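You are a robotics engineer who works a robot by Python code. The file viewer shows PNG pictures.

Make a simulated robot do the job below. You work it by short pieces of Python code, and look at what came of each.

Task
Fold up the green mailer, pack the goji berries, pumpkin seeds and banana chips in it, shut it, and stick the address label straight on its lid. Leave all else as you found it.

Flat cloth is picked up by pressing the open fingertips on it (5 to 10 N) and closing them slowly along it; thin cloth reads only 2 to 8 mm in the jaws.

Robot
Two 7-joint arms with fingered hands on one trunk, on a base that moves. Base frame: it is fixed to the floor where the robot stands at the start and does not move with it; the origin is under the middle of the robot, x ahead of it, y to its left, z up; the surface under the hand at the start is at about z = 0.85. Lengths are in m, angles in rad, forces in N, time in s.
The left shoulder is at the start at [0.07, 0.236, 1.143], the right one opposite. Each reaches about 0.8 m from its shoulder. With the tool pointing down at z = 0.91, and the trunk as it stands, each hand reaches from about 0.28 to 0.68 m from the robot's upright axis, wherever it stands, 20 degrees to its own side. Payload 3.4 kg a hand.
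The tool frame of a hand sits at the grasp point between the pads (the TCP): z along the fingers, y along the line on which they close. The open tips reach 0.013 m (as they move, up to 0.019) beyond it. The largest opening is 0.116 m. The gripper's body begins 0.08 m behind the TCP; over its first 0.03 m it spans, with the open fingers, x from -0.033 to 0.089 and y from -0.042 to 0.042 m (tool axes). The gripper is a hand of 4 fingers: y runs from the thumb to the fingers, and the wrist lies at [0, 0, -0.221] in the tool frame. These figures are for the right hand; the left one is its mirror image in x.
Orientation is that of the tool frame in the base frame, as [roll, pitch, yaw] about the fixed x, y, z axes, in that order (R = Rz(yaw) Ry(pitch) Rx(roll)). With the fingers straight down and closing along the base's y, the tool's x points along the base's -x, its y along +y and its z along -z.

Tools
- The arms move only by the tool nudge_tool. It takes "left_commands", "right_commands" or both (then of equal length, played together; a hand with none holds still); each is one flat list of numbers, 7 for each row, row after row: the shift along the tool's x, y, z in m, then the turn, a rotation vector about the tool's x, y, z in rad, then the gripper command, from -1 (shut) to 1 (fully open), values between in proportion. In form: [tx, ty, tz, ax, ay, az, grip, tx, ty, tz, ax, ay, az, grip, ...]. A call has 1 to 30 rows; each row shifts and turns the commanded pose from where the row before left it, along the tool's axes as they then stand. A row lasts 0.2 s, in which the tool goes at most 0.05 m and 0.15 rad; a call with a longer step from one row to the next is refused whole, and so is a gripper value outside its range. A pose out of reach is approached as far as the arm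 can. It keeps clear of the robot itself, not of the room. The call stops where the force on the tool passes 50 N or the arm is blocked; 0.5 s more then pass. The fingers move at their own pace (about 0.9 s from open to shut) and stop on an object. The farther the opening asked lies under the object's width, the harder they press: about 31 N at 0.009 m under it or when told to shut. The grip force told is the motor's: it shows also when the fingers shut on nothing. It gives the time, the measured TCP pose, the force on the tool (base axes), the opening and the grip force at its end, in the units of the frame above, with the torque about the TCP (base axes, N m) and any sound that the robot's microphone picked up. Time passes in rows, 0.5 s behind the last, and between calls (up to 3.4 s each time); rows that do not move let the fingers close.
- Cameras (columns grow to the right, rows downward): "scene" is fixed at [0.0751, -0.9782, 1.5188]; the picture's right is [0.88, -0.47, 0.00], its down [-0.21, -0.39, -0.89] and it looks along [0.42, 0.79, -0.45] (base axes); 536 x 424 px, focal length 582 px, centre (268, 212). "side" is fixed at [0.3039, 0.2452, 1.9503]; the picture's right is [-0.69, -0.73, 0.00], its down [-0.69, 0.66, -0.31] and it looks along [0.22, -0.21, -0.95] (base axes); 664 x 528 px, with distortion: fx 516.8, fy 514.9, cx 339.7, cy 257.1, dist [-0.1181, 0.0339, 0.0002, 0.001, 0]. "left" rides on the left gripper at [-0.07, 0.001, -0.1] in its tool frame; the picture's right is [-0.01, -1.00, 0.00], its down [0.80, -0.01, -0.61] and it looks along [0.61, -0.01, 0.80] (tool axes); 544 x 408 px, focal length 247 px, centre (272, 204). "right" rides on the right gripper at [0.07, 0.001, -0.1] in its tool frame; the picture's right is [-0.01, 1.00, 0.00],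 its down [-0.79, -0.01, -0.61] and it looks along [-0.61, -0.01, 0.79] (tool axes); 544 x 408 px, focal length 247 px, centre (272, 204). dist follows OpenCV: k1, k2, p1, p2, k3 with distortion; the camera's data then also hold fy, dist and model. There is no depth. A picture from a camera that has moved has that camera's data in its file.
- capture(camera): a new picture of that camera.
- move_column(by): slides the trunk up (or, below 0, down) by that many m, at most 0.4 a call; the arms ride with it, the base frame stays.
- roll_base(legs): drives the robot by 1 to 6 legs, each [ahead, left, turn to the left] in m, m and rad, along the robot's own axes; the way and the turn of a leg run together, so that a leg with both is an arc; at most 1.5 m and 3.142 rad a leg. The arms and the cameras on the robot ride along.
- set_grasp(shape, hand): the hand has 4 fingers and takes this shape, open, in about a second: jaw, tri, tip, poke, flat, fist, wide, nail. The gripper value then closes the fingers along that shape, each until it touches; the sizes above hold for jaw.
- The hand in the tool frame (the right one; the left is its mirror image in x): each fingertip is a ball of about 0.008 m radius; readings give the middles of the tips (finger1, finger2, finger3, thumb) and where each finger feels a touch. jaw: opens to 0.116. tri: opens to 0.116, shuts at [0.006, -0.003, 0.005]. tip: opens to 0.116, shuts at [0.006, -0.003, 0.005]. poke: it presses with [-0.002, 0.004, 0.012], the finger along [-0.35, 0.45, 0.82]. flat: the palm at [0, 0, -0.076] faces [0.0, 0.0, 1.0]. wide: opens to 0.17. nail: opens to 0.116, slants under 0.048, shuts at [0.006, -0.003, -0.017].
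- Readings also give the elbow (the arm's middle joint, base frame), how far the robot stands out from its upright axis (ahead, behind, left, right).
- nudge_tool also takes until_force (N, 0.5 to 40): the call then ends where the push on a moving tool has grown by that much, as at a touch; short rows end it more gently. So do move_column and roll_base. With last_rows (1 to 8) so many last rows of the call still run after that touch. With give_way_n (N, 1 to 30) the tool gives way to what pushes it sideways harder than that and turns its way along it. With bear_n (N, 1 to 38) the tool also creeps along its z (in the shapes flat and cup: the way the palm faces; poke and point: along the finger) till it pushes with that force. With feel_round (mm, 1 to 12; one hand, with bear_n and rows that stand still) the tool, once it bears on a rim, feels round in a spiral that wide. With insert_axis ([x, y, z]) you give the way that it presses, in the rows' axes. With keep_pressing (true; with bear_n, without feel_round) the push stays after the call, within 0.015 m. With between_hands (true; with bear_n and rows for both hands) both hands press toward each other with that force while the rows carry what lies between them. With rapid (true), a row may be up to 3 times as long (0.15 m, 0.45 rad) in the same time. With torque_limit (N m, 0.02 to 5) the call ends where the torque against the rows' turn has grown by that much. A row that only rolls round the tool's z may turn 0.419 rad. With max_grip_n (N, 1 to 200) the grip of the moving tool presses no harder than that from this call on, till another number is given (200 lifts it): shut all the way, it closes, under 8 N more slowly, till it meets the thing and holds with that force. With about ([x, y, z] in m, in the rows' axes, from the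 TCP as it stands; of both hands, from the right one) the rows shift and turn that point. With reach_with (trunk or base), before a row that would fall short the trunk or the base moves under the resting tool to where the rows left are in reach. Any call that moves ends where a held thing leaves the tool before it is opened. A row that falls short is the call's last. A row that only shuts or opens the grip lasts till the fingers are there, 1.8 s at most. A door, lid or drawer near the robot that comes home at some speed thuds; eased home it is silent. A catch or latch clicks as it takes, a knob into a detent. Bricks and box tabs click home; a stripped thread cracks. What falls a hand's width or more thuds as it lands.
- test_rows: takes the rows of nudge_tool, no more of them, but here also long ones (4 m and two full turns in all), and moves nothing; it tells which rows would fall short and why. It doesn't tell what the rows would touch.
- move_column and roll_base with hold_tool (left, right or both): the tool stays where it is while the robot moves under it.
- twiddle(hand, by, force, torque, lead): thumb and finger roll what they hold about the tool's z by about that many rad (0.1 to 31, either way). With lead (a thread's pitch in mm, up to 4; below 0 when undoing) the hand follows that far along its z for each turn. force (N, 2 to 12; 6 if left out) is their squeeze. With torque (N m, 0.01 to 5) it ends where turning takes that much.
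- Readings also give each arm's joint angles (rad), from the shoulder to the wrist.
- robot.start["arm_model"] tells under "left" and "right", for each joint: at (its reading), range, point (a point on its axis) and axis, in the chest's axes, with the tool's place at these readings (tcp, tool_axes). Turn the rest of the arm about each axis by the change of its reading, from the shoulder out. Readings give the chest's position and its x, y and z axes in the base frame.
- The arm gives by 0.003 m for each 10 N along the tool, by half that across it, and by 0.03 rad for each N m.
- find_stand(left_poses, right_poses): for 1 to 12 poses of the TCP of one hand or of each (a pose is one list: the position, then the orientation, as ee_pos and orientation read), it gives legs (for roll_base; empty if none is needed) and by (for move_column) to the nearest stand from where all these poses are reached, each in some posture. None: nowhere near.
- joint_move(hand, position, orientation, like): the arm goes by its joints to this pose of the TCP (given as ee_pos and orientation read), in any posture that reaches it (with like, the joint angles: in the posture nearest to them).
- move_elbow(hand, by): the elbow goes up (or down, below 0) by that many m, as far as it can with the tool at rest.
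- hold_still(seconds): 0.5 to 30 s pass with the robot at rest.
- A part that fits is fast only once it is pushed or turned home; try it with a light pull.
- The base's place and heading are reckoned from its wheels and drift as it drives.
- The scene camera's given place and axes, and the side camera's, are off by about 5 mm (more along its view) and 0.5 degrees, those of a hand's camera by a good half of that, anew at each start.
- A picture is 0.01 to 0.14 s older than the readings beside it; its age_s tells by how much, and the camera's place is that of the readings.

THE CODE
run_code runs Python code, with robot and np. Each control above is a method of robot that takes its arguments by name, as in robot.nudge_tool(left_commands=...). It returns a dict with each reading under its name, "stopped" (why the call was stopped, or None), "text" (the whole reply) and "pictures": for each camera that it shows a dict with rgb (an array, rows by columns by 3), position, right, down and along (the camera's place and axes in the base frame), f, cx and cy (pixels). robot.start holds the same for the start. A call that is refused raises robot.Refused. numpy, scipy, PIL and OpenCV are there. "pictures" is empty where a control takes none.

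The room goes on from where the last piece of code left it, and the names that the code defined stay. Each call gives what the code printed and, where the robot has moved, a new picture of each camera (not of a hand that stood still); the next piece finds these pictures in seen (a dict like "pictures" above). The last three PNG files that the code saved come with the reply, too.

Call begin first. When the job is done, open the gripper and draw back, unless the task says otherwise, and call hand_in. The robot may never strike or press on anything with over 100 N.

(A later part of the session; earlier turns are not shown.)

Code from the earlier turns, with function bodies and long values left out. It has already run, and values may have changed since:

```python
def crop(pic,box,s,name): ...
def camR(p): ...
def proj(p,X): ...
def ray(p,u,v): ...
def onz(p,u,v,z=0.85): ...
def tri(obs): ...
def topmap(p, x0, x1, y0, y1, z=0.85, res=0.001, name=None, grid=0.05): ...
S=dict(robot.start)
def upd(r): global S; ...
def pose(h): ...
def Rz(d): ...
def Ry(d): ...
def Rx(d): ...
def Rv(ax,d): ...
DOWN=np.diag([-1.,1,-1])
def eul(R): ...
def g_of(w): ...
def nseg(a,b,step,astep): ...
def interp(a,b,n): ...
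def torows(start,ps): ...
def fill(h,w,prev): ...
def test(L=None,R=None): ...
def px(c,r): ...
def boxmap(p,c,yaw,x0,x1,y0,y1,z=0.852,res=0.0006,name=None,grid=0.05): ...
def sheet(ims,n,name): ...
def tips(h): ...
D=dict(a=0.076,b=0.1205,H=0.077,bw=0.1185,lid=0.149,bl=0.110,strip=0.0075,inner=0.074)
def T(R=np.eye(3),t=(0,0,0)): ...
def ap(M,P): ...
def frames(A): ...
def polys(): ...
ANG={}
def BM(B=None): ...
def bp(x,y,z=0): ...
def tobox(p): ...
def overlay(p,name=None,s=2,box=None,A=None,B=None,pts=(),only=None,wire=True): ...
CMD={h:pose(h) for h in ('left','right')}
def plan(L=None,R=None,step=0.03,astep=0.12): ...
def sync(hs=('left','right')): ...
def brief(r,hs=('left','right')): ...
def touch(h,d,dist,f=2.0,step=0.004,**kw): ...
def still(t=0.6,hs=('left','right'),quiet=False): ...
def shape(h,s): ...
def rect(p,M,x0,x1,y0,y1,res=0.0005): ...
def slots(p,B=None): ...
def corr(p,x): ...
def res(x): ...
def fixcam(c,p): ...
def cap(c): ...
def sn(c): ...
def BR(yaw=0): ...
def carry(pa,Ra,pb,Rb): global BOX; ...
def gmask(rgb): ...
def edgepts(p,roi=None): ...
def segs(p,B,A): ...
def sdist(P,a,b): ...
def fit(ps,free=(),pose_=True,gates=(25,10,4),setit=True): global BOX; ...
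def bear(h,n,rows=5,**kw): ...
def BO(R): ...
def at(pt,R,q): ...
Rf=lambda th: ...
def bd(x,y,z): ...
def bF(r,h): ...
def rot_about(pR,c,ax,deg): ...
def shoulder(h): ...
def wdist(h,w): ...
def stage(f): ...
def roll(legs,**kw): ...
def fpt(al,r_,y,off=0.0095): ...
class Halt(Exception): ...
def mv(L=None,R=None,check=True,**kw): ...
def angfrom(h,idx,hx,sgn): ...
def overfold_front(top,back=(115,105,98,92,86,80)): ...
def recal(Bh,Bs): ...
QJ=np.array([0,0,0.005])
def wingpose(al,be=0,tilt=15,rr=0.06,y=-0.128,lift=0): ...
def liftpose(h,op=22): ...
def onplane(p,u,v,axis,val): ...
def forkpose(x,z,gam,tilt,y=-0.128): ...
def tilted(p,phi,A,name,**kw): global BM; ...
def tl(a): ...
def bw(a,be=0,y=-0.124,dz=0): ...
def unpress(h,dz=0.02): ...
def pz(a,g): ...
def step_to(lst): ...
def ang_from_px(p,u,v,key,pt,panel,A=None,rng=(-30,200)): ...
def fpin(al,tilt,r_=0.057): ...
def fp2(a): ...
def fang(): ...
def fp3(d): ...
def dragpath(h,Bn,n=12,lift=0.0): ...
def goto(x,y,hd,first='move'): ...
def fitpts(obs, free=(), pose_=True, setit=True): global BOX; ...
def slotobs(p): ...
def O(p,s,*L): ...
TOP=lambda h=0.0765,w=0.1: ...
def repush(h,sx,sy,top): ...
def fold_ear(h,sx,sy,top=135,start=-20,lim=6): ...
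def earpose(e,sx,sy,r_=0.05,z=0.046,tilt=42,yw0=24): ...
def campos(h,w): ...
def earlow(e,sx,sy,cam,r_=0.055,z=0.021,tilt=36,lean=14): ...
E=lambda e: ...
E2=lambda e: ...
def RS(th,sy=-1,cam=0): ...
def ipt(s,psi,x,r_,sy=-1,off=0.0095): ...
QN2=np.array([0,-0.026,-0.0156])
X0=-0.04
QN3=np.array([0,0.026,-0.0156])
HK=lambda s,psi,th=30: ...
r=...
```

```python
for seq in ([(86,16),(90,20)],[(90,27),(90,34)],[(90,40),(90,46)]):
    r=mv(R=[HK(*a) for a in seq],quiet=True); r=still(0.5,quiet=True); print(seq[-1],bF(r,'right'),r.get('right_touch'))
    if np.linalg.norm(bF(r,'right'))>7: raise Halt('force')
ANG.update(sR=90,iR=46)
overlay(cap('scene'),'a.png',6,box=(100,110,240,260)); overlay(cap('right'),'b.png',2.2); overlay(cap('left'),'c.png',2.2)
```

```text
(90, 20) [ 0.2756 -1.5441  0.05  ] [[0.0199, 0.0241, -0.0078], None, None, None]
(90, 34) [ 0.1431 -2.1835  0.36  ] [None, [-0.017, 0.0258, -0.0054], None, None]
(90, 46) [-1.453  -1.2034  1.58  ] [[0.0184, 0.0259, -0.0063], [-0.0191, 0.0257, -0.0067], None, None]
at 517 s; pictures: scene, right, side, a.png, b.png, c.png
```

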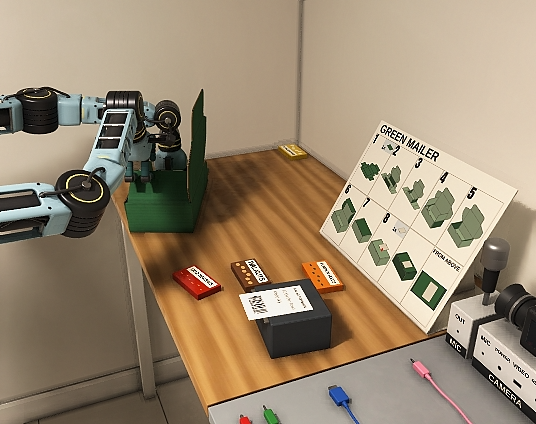

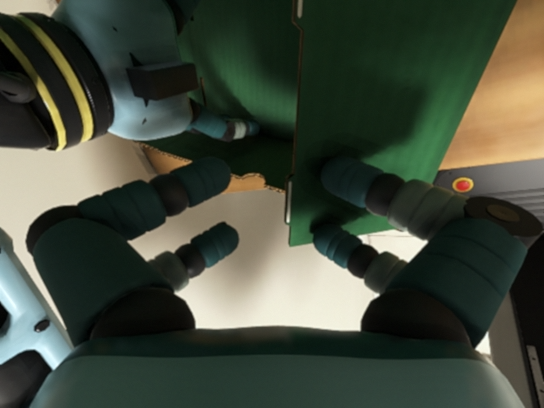

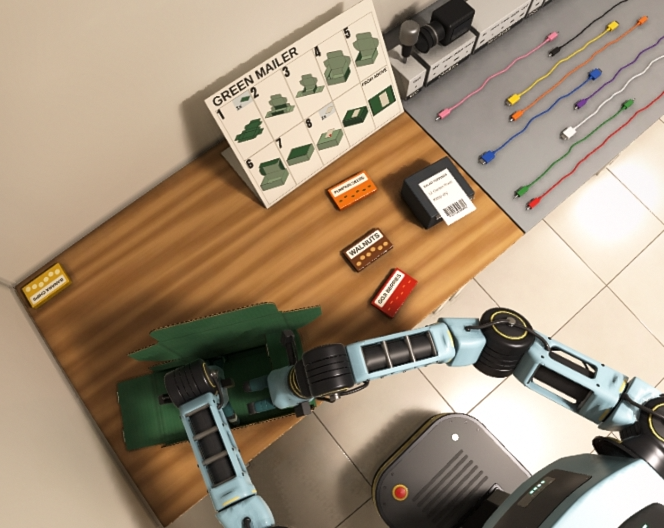

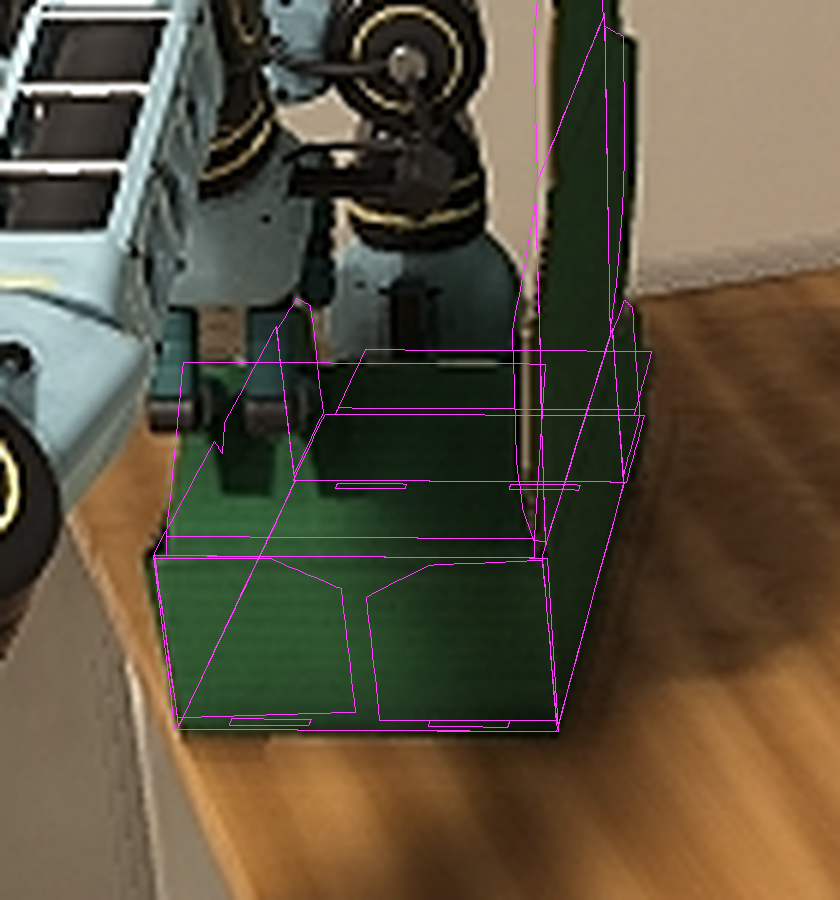

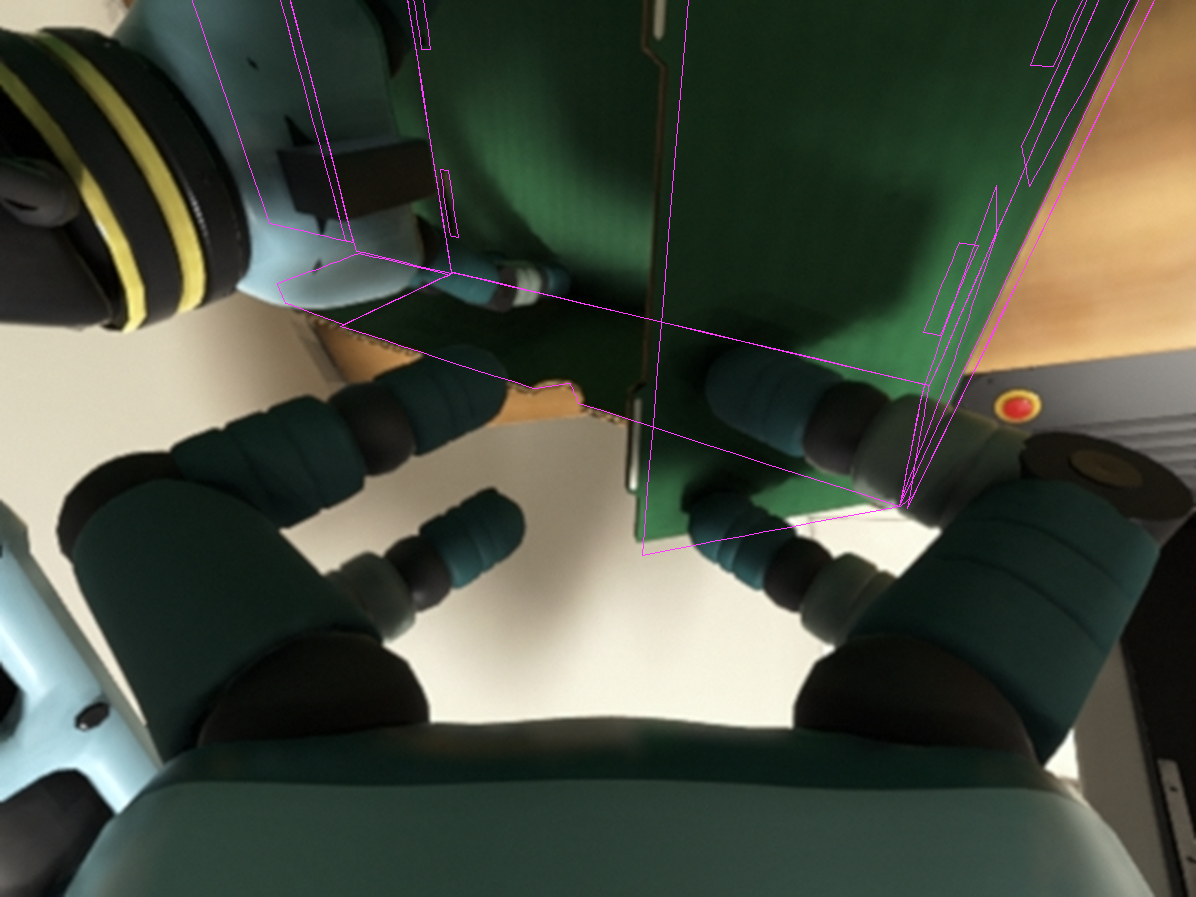

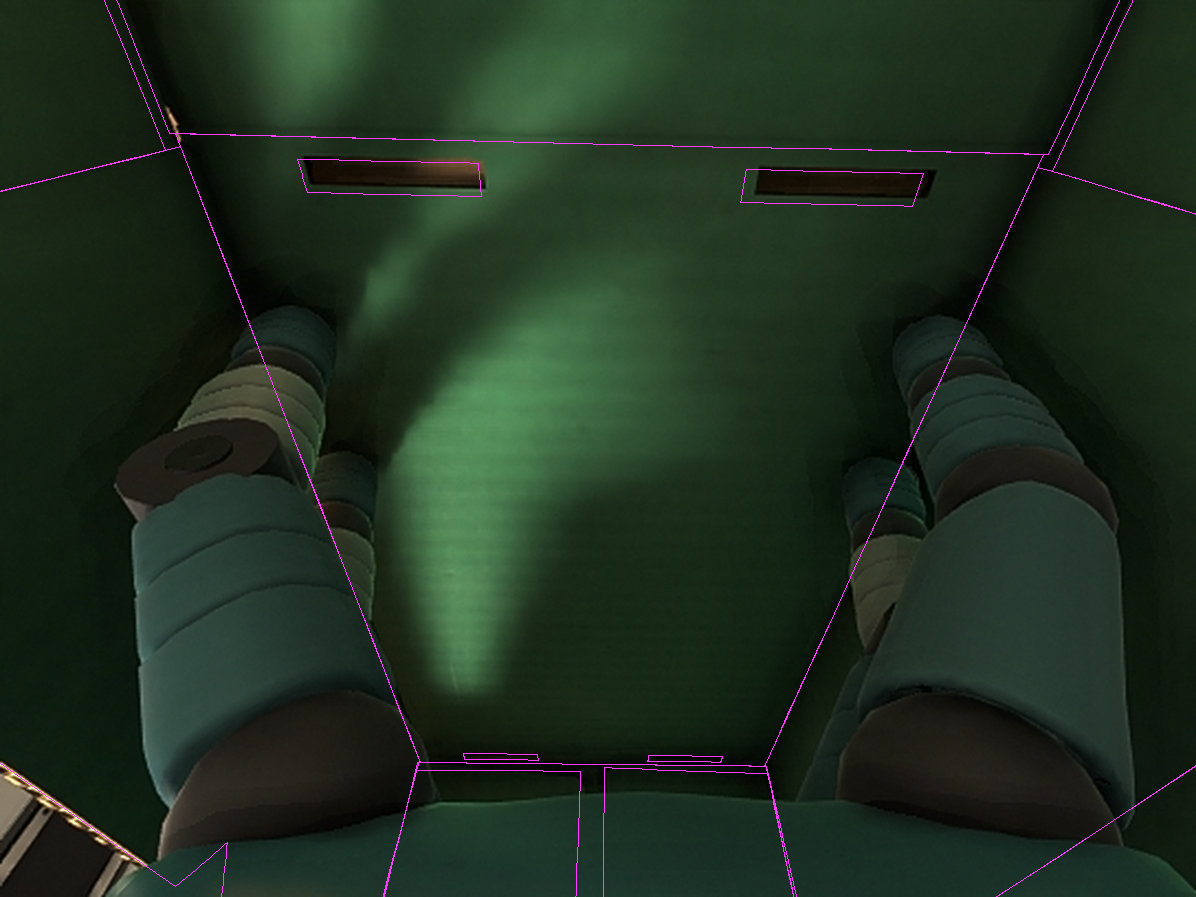

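```python
import inspect
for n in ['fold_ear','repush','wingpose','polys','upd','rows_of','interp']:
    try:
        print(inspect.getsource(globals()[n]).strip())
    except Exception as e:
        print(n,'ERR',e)
print(D)
ps=cap('side'); pc=cap('scene'); pr=cap('right')
overlay(ps,'a.png',2,wire=False); overlay(pc,'b.png',2,wire=False); overlay(pr,'c.png',2)
print(S['text'])
```

```text
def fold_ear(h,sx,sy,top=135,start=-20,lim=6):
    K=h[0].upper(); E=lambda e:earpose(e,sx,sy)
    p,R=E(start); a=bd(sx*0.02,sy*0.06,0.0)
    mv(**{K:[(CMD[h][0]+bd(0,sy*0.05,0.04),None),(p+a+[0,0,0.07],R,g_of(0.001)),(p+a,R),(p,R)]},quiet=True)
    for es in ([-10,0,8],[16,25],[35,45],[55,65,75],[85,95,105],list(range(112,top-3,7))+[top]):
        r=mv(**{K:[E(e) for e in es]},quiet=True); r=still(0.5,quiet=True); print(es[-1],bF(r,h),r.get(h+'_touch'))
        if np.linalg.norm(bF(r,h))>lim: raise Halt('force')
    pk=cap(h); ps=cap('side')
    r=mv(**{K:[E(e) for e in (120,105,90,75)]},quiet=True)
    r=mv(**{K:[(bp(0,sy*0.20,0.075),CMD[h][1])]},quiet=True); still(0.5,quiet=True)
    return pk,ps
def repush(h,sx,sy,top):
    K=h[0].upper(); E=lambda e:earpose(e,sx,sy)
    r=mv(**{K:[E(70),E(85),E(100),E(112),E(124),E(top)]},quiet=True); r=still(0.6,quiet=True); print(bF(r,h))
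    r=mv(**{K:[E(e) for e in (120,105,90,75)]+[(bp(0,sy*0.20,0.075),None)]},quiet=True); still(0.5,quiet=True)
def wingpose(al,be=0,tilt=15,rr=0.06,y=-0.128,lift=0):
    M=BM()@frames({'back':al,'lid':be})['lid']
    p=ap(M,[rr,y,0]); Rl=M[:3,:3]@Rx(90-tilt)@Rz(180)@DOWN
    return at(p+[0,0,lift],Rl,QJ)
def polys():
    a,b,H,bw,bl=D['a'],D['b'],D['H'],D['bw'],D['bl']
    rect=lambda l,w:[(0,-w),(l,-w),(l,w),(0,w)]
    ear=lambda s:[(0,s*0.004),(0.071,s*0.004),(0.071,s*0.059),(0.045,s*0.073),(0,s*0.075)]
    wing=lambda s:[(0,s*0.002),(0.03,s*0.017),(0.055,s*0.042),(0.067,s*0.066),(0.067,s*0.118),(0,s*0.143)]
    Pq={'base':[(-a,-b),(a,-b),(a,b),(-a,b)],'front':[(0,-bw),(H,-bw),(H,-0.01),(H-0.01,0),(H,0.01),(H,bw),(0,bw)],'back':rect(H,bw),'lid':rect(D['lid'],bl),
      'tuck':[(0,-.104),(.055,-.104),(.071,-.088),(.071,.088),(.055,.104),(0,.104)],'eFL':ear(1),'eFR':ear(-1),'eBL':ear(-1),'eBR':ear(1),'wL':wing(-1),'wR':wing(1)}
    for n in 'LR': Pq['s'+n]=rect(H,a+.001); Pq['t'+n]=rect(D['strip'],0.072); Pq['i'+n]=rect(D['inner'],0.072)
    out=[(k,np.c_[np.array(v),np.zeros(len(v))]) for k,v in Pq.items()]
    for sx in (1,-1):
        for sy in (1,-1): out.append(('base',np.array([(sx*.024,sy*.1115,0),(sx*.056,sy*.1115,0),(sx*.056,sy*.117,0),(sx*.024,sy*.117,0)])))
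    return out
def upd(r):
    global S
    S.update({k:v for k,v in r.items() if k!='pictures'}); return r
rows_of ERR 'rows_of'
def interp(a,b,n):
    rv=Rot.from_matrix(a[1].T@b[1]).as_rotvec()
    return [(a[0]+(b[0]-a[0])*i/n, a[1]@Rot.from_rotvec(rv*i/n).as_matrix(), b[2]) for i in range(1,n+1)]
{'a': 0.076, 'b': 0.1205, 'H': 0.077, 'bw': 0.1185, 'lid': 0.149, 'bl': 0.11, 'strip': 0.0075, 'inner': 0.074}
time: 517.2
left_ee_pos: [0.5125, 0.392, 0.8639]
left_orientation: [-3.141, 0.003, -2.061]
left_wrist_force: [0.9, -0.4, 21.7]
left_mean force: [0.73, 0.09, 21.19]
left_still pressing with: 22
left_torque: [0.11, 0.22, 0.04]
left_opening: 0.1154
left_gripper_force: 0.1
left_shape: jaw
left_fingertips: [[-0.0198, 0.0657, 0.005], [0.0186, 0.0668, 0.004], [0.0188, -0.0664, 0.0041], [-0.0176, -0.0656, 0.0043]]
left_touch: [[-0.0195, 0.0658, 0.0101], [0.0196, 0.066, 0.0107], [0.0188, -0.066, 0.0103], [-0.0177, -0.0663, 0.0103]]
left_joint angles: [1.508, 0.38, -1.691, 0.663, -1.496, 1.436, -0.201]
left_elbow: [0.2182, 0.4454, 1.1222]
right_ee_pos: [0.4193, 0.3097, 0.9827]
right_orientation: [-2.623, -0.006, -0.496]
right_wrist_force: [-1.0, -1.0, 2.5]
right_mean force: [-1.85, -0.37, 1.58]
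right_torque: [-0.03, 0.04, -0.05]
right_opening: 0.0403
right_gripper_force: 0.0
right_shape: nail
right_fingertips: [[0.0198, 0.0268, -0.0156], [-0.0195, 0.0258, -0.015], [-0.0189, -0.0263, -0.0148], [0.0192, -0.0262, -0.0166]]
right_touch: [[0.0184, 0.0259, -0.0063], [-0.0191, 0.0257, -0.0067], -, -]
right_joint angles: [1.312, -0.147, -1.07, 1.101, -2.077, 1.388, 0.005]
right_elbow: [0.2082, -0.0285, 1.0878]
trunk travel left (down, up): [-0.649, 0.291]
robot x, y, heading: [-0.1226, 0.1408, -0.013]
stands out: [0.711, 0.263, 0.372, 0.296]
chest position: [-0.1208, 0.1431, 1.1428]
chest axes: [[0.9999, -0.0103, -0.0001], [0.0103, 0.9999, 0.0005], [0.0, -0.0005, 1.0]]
at 517 s; pictures: a.png, b.png, c.png
```

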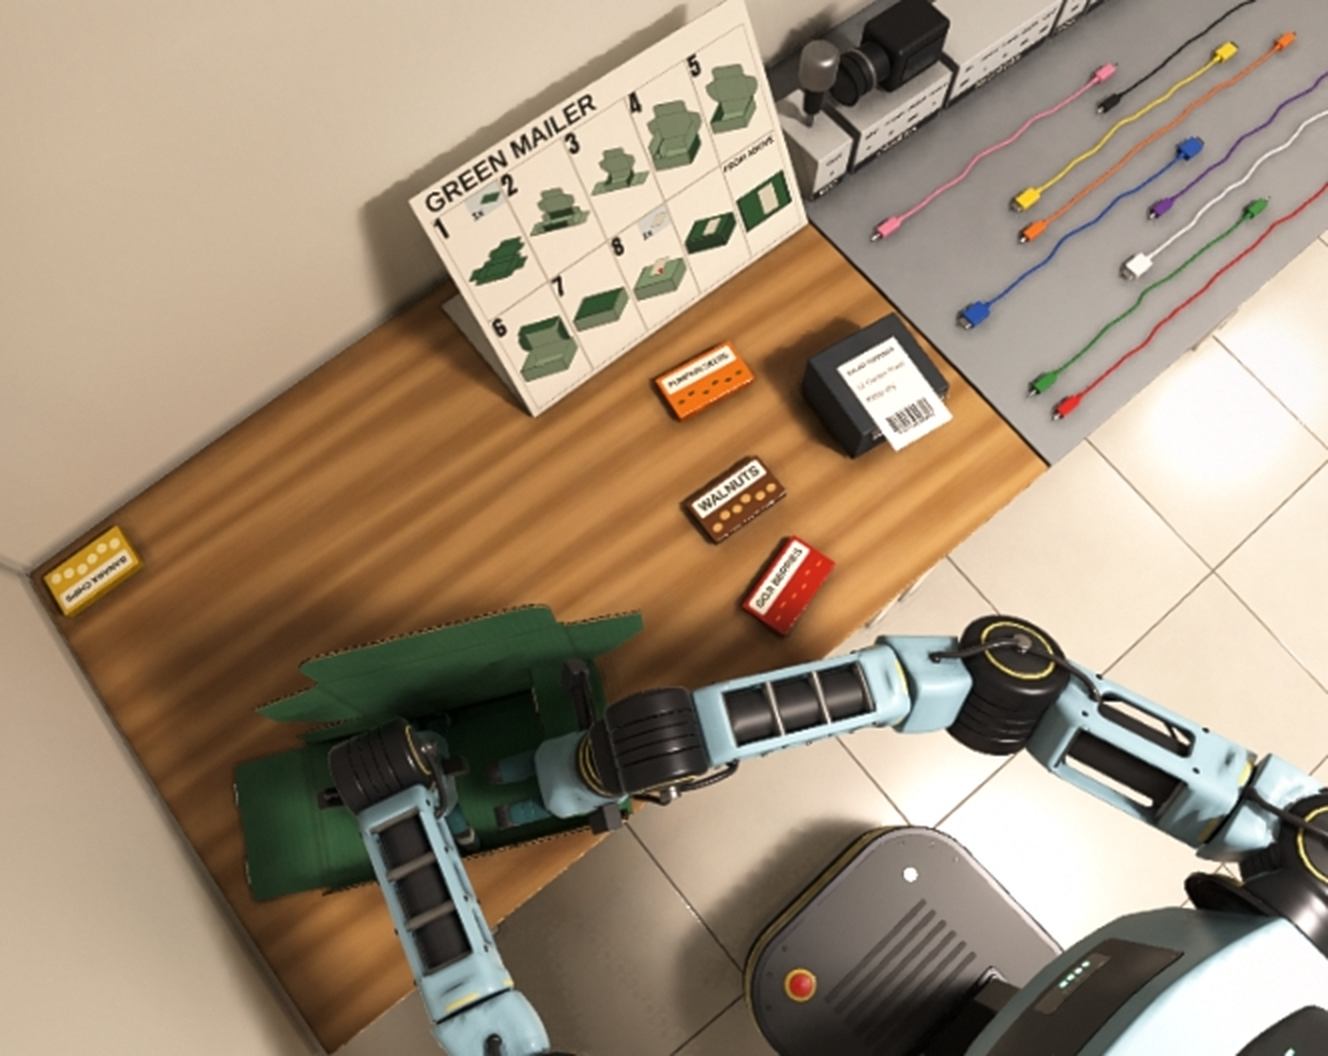

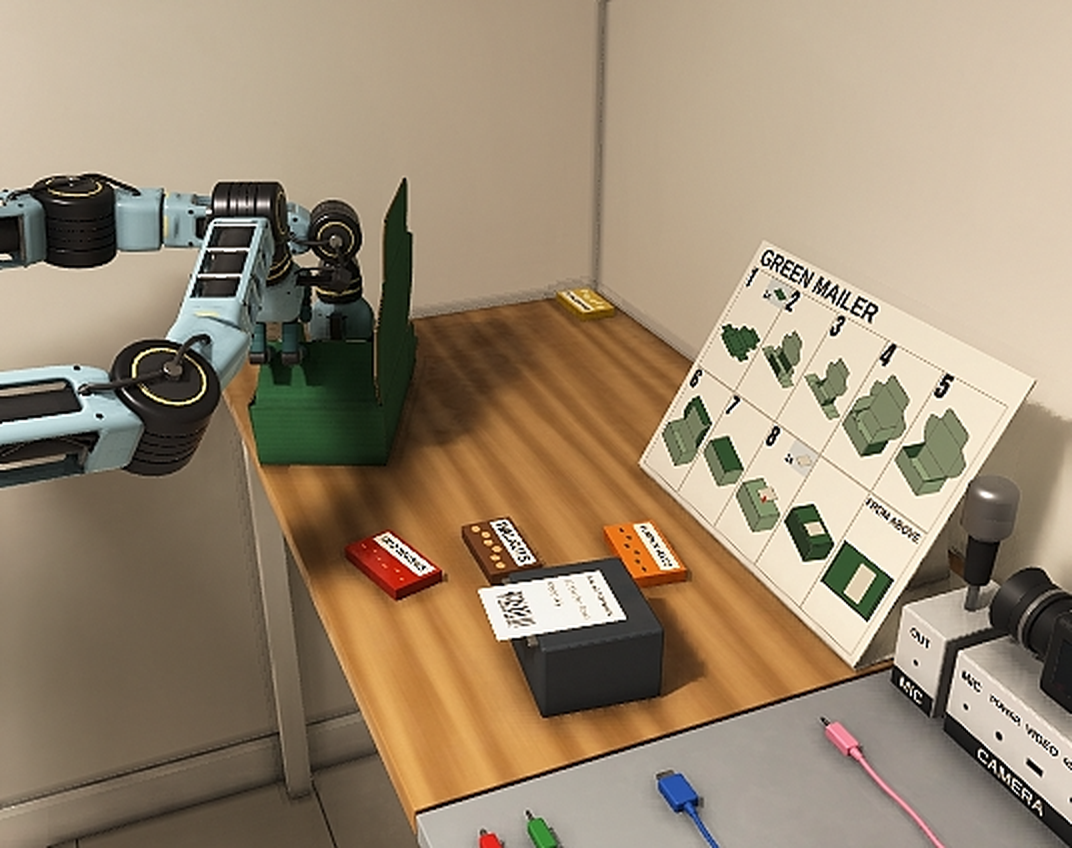

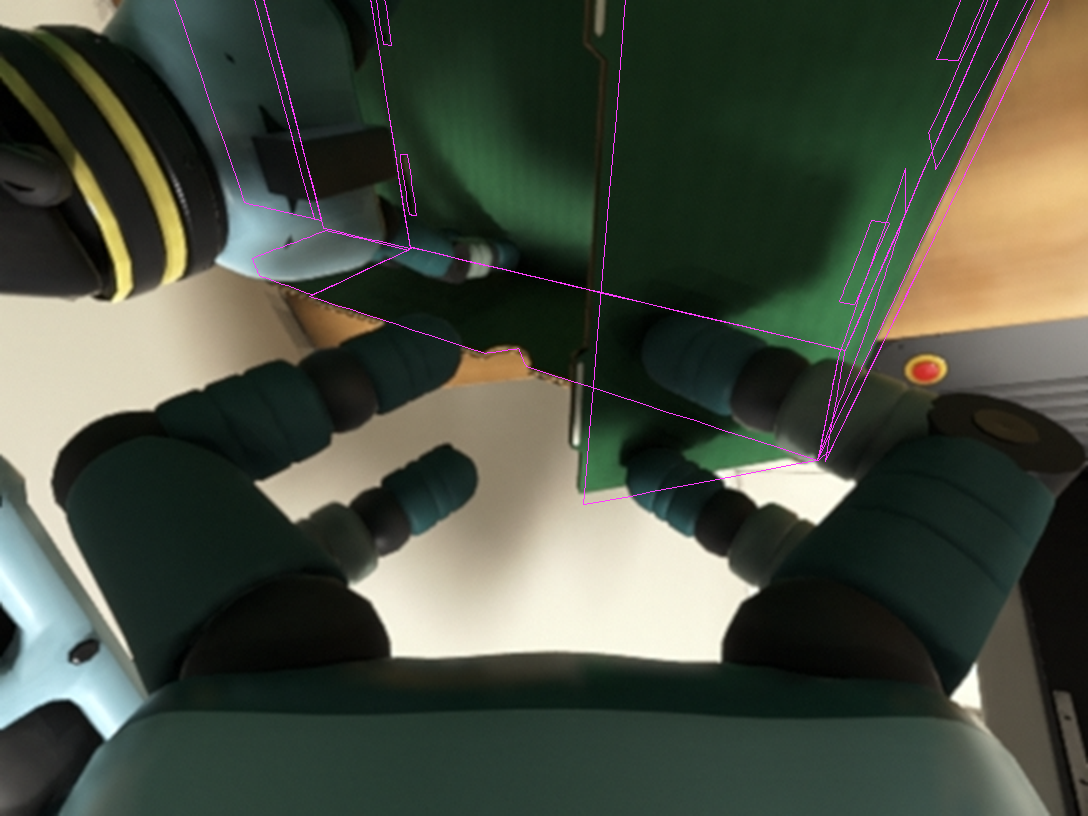

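```python
for seq in ([(90,35),(90,22),(88,12)],[(80,10),(70,8)],[(60,8),(52,8)]):
    r=mv(R=[HK(*a) for a in seq],quiet=True); r=still(0.5,quiet=True); print(seq[-1],bF(r,'right').round(1),r.get('right_touch'))
pr=cap('right'); pc=cap('scene')
A={**ANG,'sR':55,'iR':8}
overlay(pr,'c.png',2,A=A); overlay(pc,'b.png',4,box=(80,80,280,280),A=A)
```

```text
(88, 12) [0.1 0.2 0.2] None
(70, 8) [-0.2  0.  -0.1] None
(52, 8) [ 0.1  0.1 -0. ] None
at 522 s; pictures: scene, right, side, c.png, b.png
```

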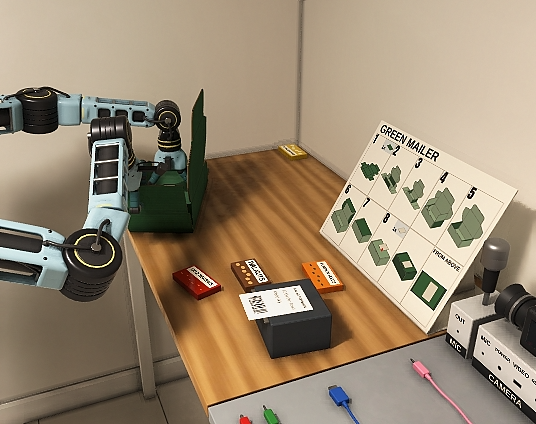

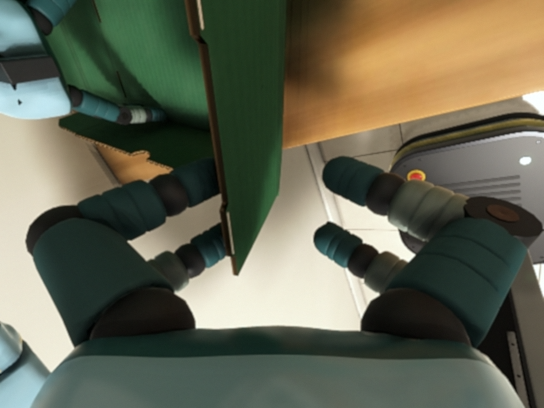

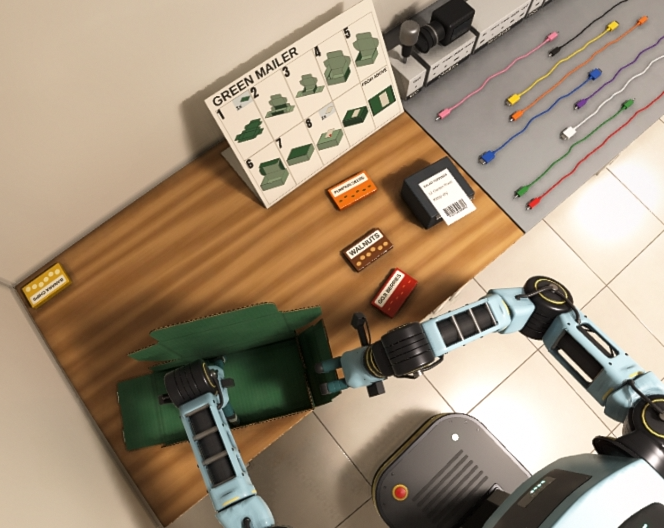

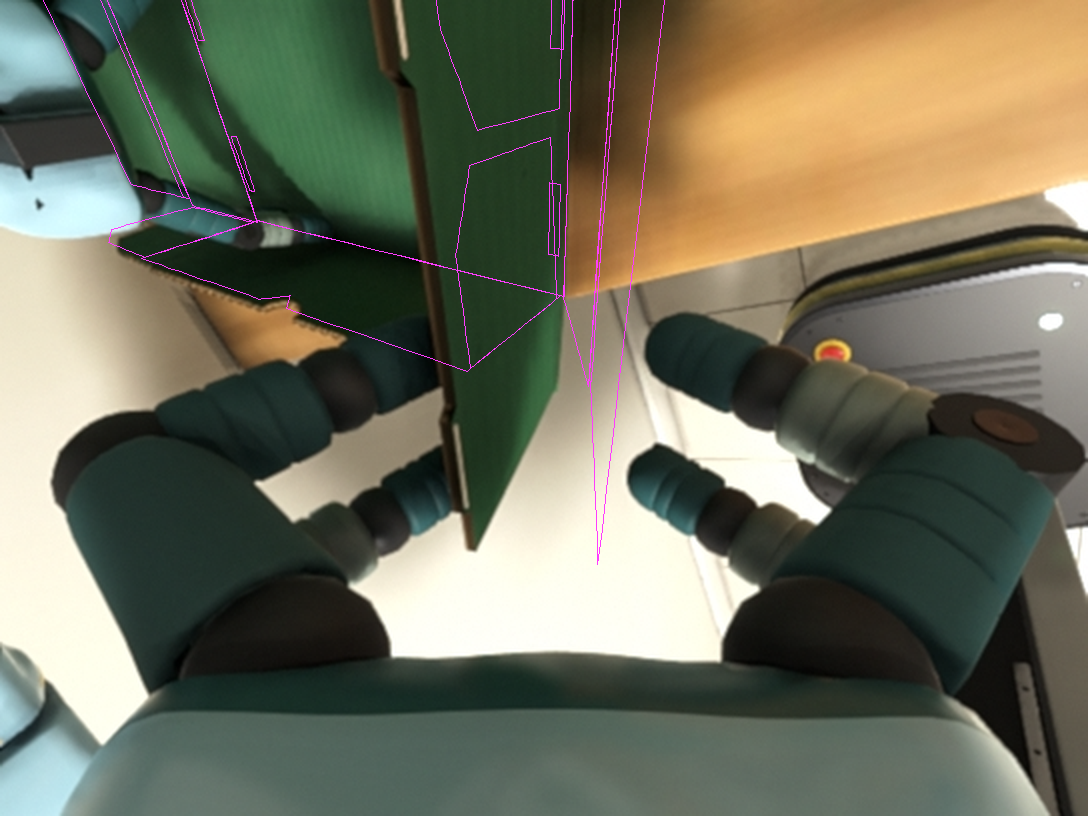

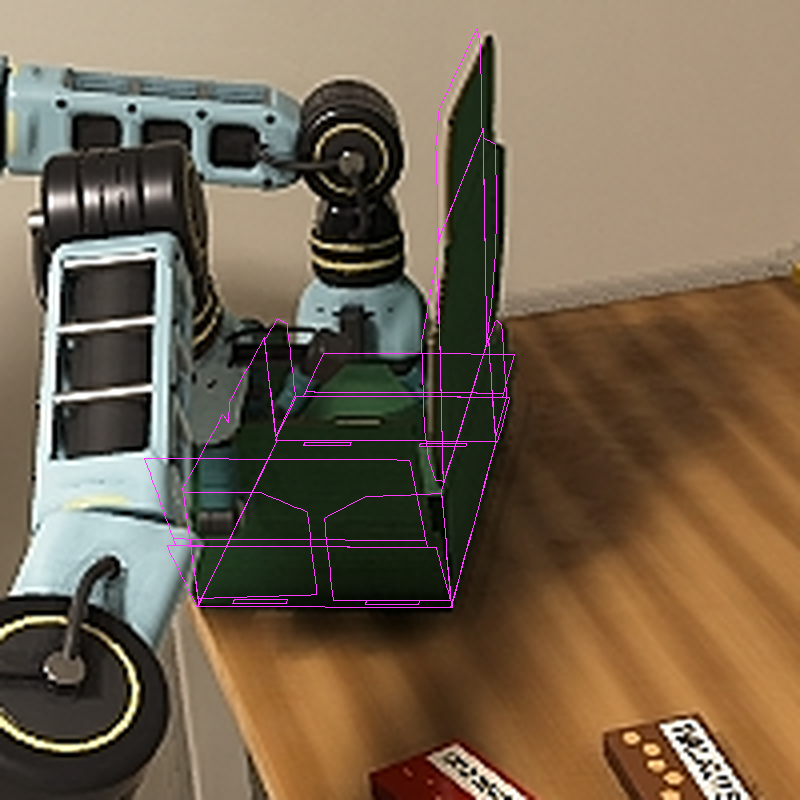

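```python
ANG.update(sR=58,iR=25)
fitpts(O(pr,2,(472,550,'iR',[0.074,-0.072,0]),(556,390,'sR',[0.077,-0.077,0]),(412,88,'iR',[[0.074,-0.07,0],[0.074,0.07,0]])),free=('sR','iR'),pose_=False)
p,R=CMD['right']
r=mv(R=[(p+bd(0,0.02,0.01),R),(p+bd(0,0.02,0.06),R),(p+bd(0,-0.06,0.07),R)],quiet=True)
shape('right','jaw')
still(0.5)
print(tobox(pose('right')[0]), tobox(tips('right')))
pr=cap('right'); overlay(pr,'c.png',2)
```

```text
fitpts [  0.4804   0.336  -28.3224] {'sR': np.float64(63.7), 'iR': np.float64(12.8)} res [ 0.7  1.9  0.7 -1.6  0.7]
t=525.2
 l p=[0.5125 0.3918 0.8636] box=[0.0018 0.0644 0.0121] o=[-180.     0.1 -118.2] F=[0.2, 0.2, 21.2] T=[0.0, 0.12, -0.02] open=0.1137 gf=0.2 elbow=[0.21 0.45 1.12]
 r p=[0.3316 0.1458 1.0339] box=[-0.0408 -0.238   0.1824] o=[-150.2   -0.2  -28.2] F=[0.1, -0.9, -0.2] T=[-0.01, -0.01, -0.02] open=0.1161 gf=0.0 elbow=[ 0.19 -0.19  1.05]
  left_mean force: [-0.62, 0.17, 20.8]
  left_still pressing with: 22
  left_touch: [[-0.0191, 0.066, 0.0103], [0.019, 0.0669, 0.0104], [0.0189, -0.0659, 0.0101], [-0.0185, -0.0668, 0.0101]]
  right_mean force: [-0.2, -0.17, -0.19]
[-0.0408 -0.238   0.1824] [[-0.0217 -0.2925  0.1452]
 [-0.0597 -0.2927  0.1455]
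 [-0.06   -0.1784  0.2107]
 [-0.0222 -0.1788  0.2109]]
at 525 s; pictures: scene, right, side, c.png
```

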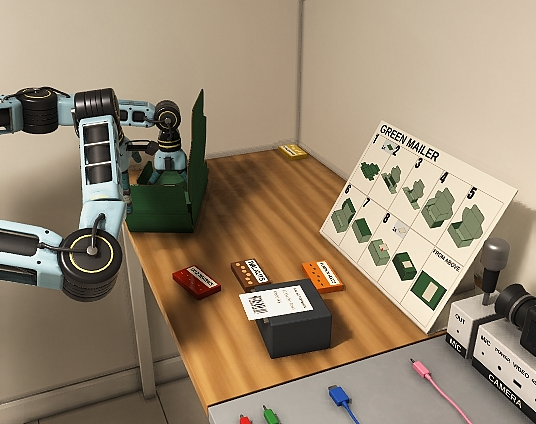

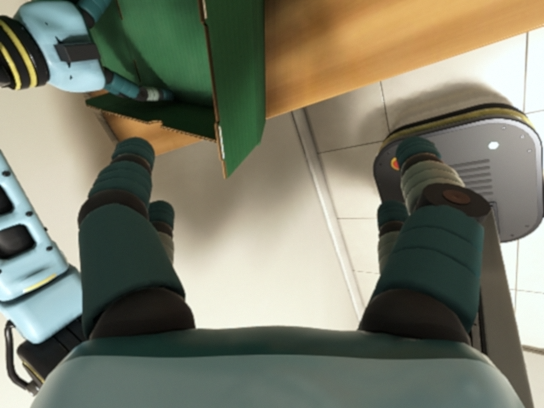

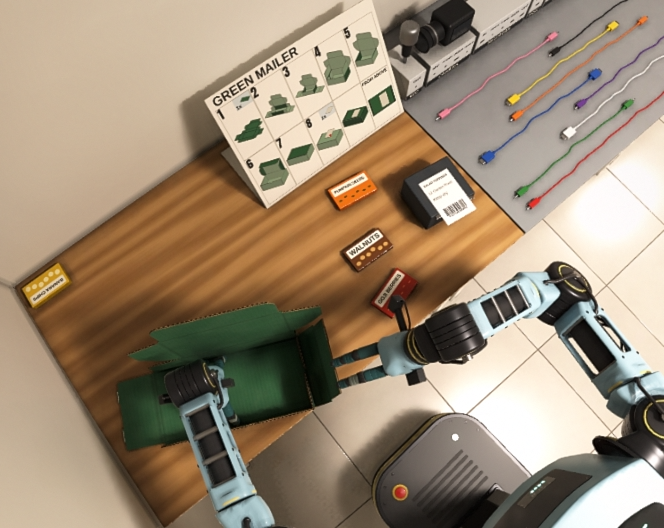

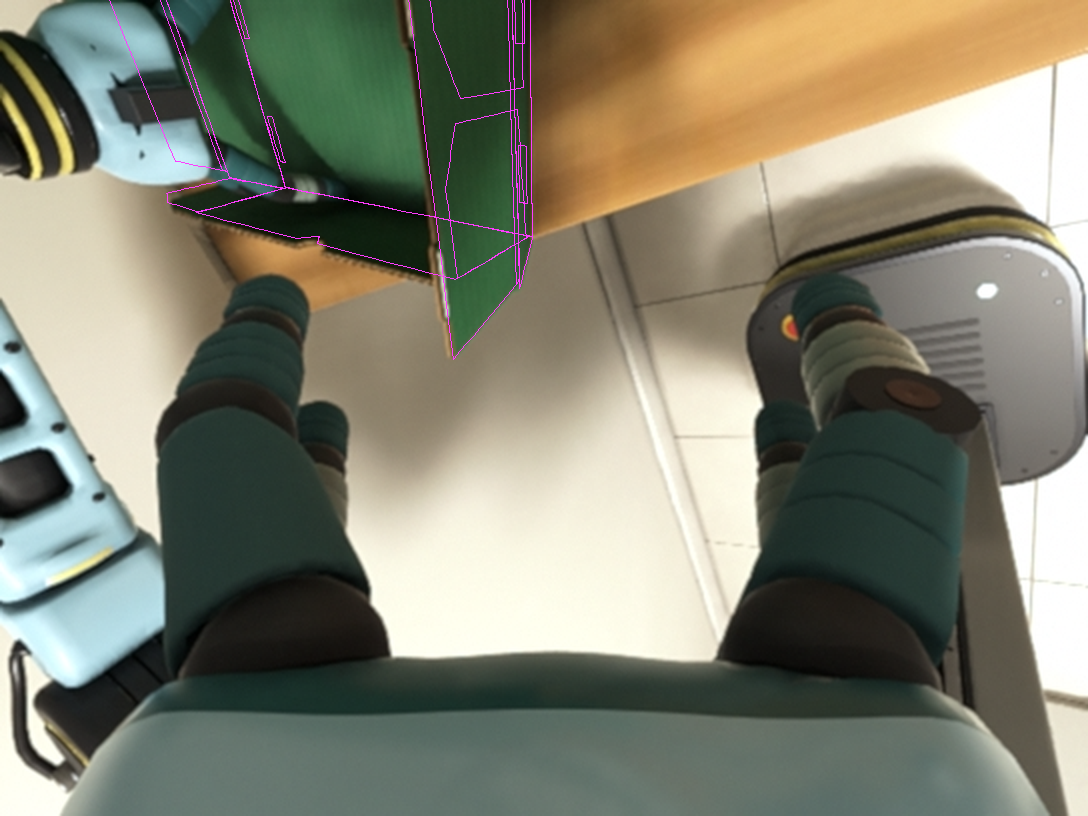

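```python
XS=-0.025
def SW(s,psi,th,hd=0.066,r_=0.06,off=0.0095,sy=-1,cam=180,x=None):
    R=RS(th,sy,cam); inner=bd(0,-sy,0); sg=np.sign(R[:,1]@inner)
    return at(ipt(s,psi,XS if x is None else x,r_,sy,off),R,np.array([0,sg*hd,0.005]))
a=SW(64,13,32,off=0.035)
print(tobox(a[0]))
r=mv(R=[(a[0]+[0,0,0.06],a[1]),a],quiet=True); still(0.5,quiet=True); print(tobox(tips('right')))
for seq in ([(64,13,32),(75,13,32),(86,13,32)],[(90,25,32),(90,38,32),(90,50,32)],[(90,62,30),(90,75,27)],[(90,83,25),(90,92,24)]):
    r=mv(R=[SW(*a) for a in seq],quiet=True); r=still(0.5,quiet=True); print(seq[-1],bF(r,'right').round(1),r.get('right_touch'))
    if np.linalg.norm(bF(r,'right'))>7: break
print(tobox(tips('right')))
pr=cap('right'); pc=cap('scene')
ANG.update(sR=90,iR=92)
overlay(pr,'c.png',2); overlay(pc,'b.png',4,box=(80,80,280,280))
```

```text
[-0.025  -0.263   0.0961]
[[-0.0058 -0.3164  0.0606]
 [-0.0438 -0.3167  0.0609]
 [-0.0443 -0.2048  0.1301]
 [-0.0065 -0.2052  0.1304]]
(86, 13, 32) [ 0.1 -0.3 -0.1] [None, None, [-0.0147, -0.0739, 0.0101], None]
(90, 50, 32) [ 0.2 -1.   0.8] [None, None, [-0.0194, -0.0679, 0.0121], [0.02, -0.0678, 0.0119]]
(90, 75, 27) [ 0.3 -1.3  1.3] [None, None, [-0.0187, -0.0651, 0.0129], [0.0178, -0.0651, 0.0125]]
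(90, 92, 24) [-0.4  0.6  1.8] [None, None, [-0.0191, -0.0633, 0.0112], [0.0191, -0.0628, 0.011]]
[[-0.0073 -0.1743  0.0387]
 [-0.0453 -0.1745  0.0392]
 [-0.0458 -0.055   0.0926]
 [-0.0073 -0.0543  0.0925]]
at 534 s; pictures: scene, right, side, c.png, b.png
```

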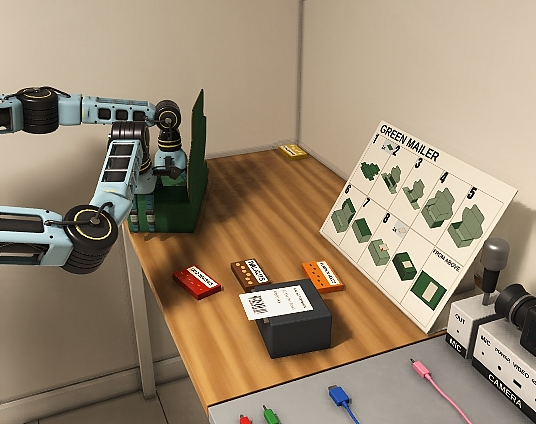

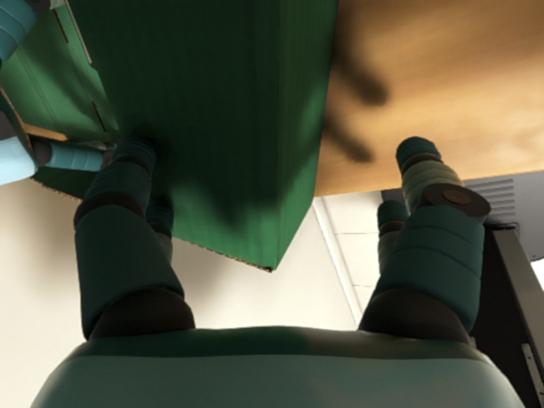

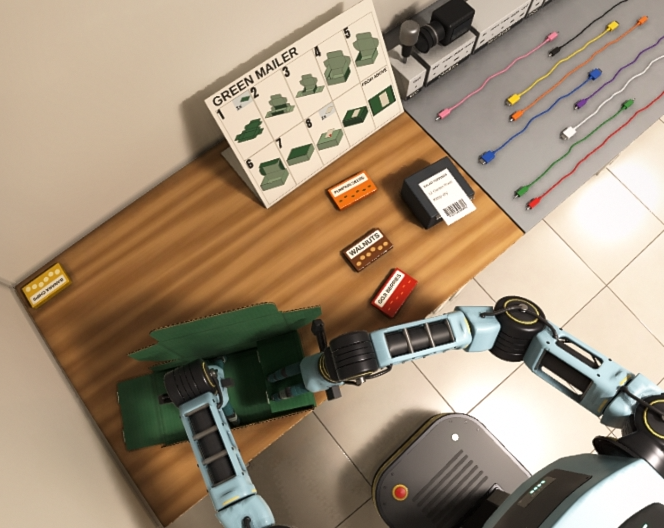

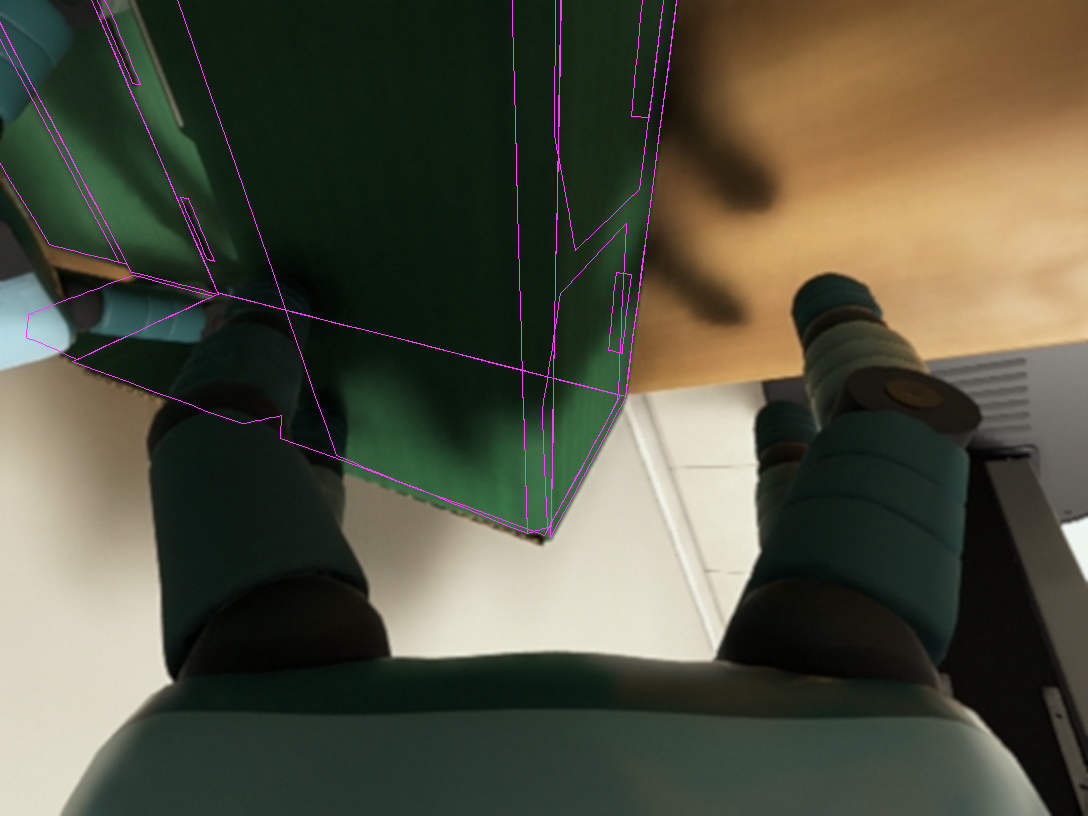

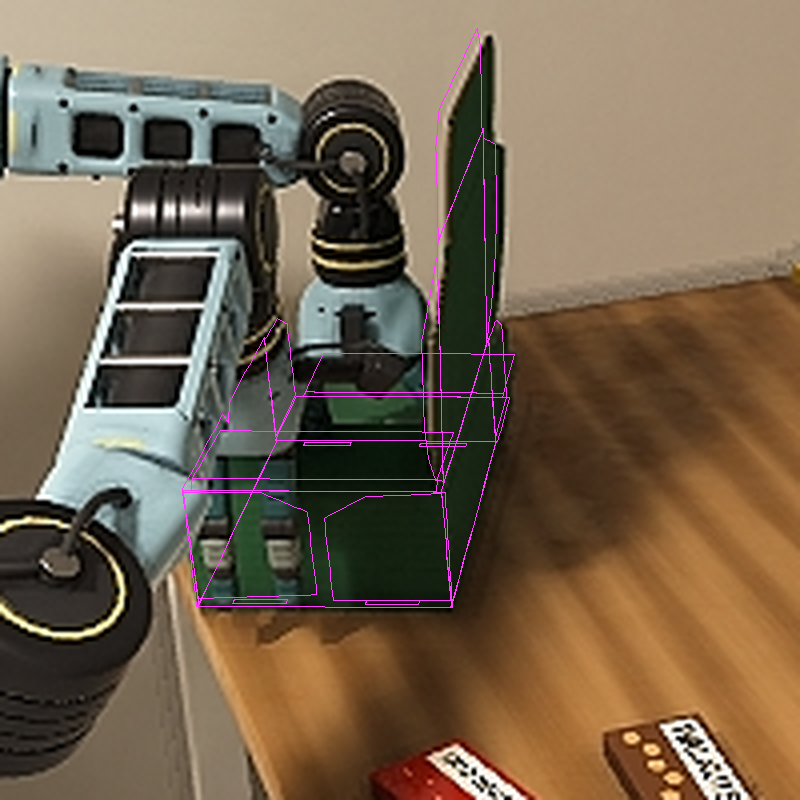

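```python
def JP(pi,po,sy=-1,cam=180,x=None):
    x=XS if x is None else x
    pi=np.array(pi,float); po=np.array(po,float)  # (u,z): u = distance inward from side crease
    d=pi-po; L=np.linalg.norm(d); th=np.degrees(np.arctan2(d[1],d[0])); c=(pi+po)/2
    p,R=at(bp(x,sy*(0.1205-c[0]),c[1]),RS(th,sy,cam),QJ)
    return (p,R,g_of(L-0.016))
def PI(psi,r_=0.058,off=0.0095):
    a=np.radians(psi); return np.array([0.0075+r_*np.sin(a)-off*np.cos(a),0.077+r_*np.cos(a)+off*np.sin(a)])
p0=np.array([0.066,0.0915])
W=[JP(p0+(PI(92)-p0)*t,np.array([-0.054,0.039])*(1-t)+np.array([-0.012,0.052])*t) for t in np.linspace(0,1,7)[1:]]
r=mv(R=W,quiet=True,step=0.02,max_grip_n=14); r=still(0.5,quiet=True); print(bF(r,'right').round(1),r.get('right_touch'),tobox(tips('right')).round(4))
for seq in ([(105,0.052),(118,0.05)],[(128,0.047),(138,0.043)],[(147,0.04),(156,0.036)]):
    W=[JP(PI(a,0.058 if a<140 else 0.055),(-0.011,z)) for a,z in seq]
    r=mv(R=W,quiet=True,step=0.008,astep=0.1); r=still(0.5,quiet=True); print(seq[-1],bF(r,'right').round(1),r['right_opening'],round((W[-1][2]+1)*0.058,4),r['right_gripper_force'],r.get('right_touch'))
    if np.linalg.norm(bF(r,'right'))>7: break
print(tobox(tips('right')))
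pr=cap('right'); pc=cap('scene')
ANG.update(sR=90,iR=156)
overlay(pr,'c.png',2)
```

```text
[-0.3  0.3  1.6] [None, None, [-0.0192, -0.0397, 0.0114], [0.019, -0.04, 0.0125]] [[-0.0045 -0.1332  0.0546]
 [-0.0427 -0.1325  0.0537]
 [-0.0437 -0.0552  0.0862]
 [-0.0055 -0.0547  0.0857]]
(118, 0.05) [-0.1  0.5  1.8] 0.0586 0.0586 0.0 [None, None, [-0.0191, -0.0346, 0.0104], [0.0188, -0.033, 0.0104]]
Traceback (most recent call last):
  File "code74", line 14, in <module>
    r=mv(R=W,quiet=True,step=0.008,astep=0.1); r=still(0.5,quiet=True); print(seq[-1],bF(r,'right').round(1),r['right_opening'],round((W[-1][2]+1)*0.058,4),r['right_gripper_force'],r.get('right_touch'))
  File "code30", line 11, in mv
    raise Halt(t['text'][:900])
Halt: right hand would fall short: row 2 (row 2: joint 2 at its end (1 is at the shoulder); short by 0.005 m and 0.07 rad; no clear posture reaches the last pose from here; it does with the base 0.1 m ahead and 0.0 to the left; it does with the tool turned by [0.454, -0.244, 0.0] rad about the base axes; with reach_with the robot looks for a place from which the rows are in reach)
right fingertips at the last pose, as now bent (base frame): [[0.411, 0.218, 0.896], [0.377, 0.235, 0.896], [0.413, 0.302, 0.892], [0.446, 0.283, 0.894]]
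at 539 s; pictures: scene, right, side
```

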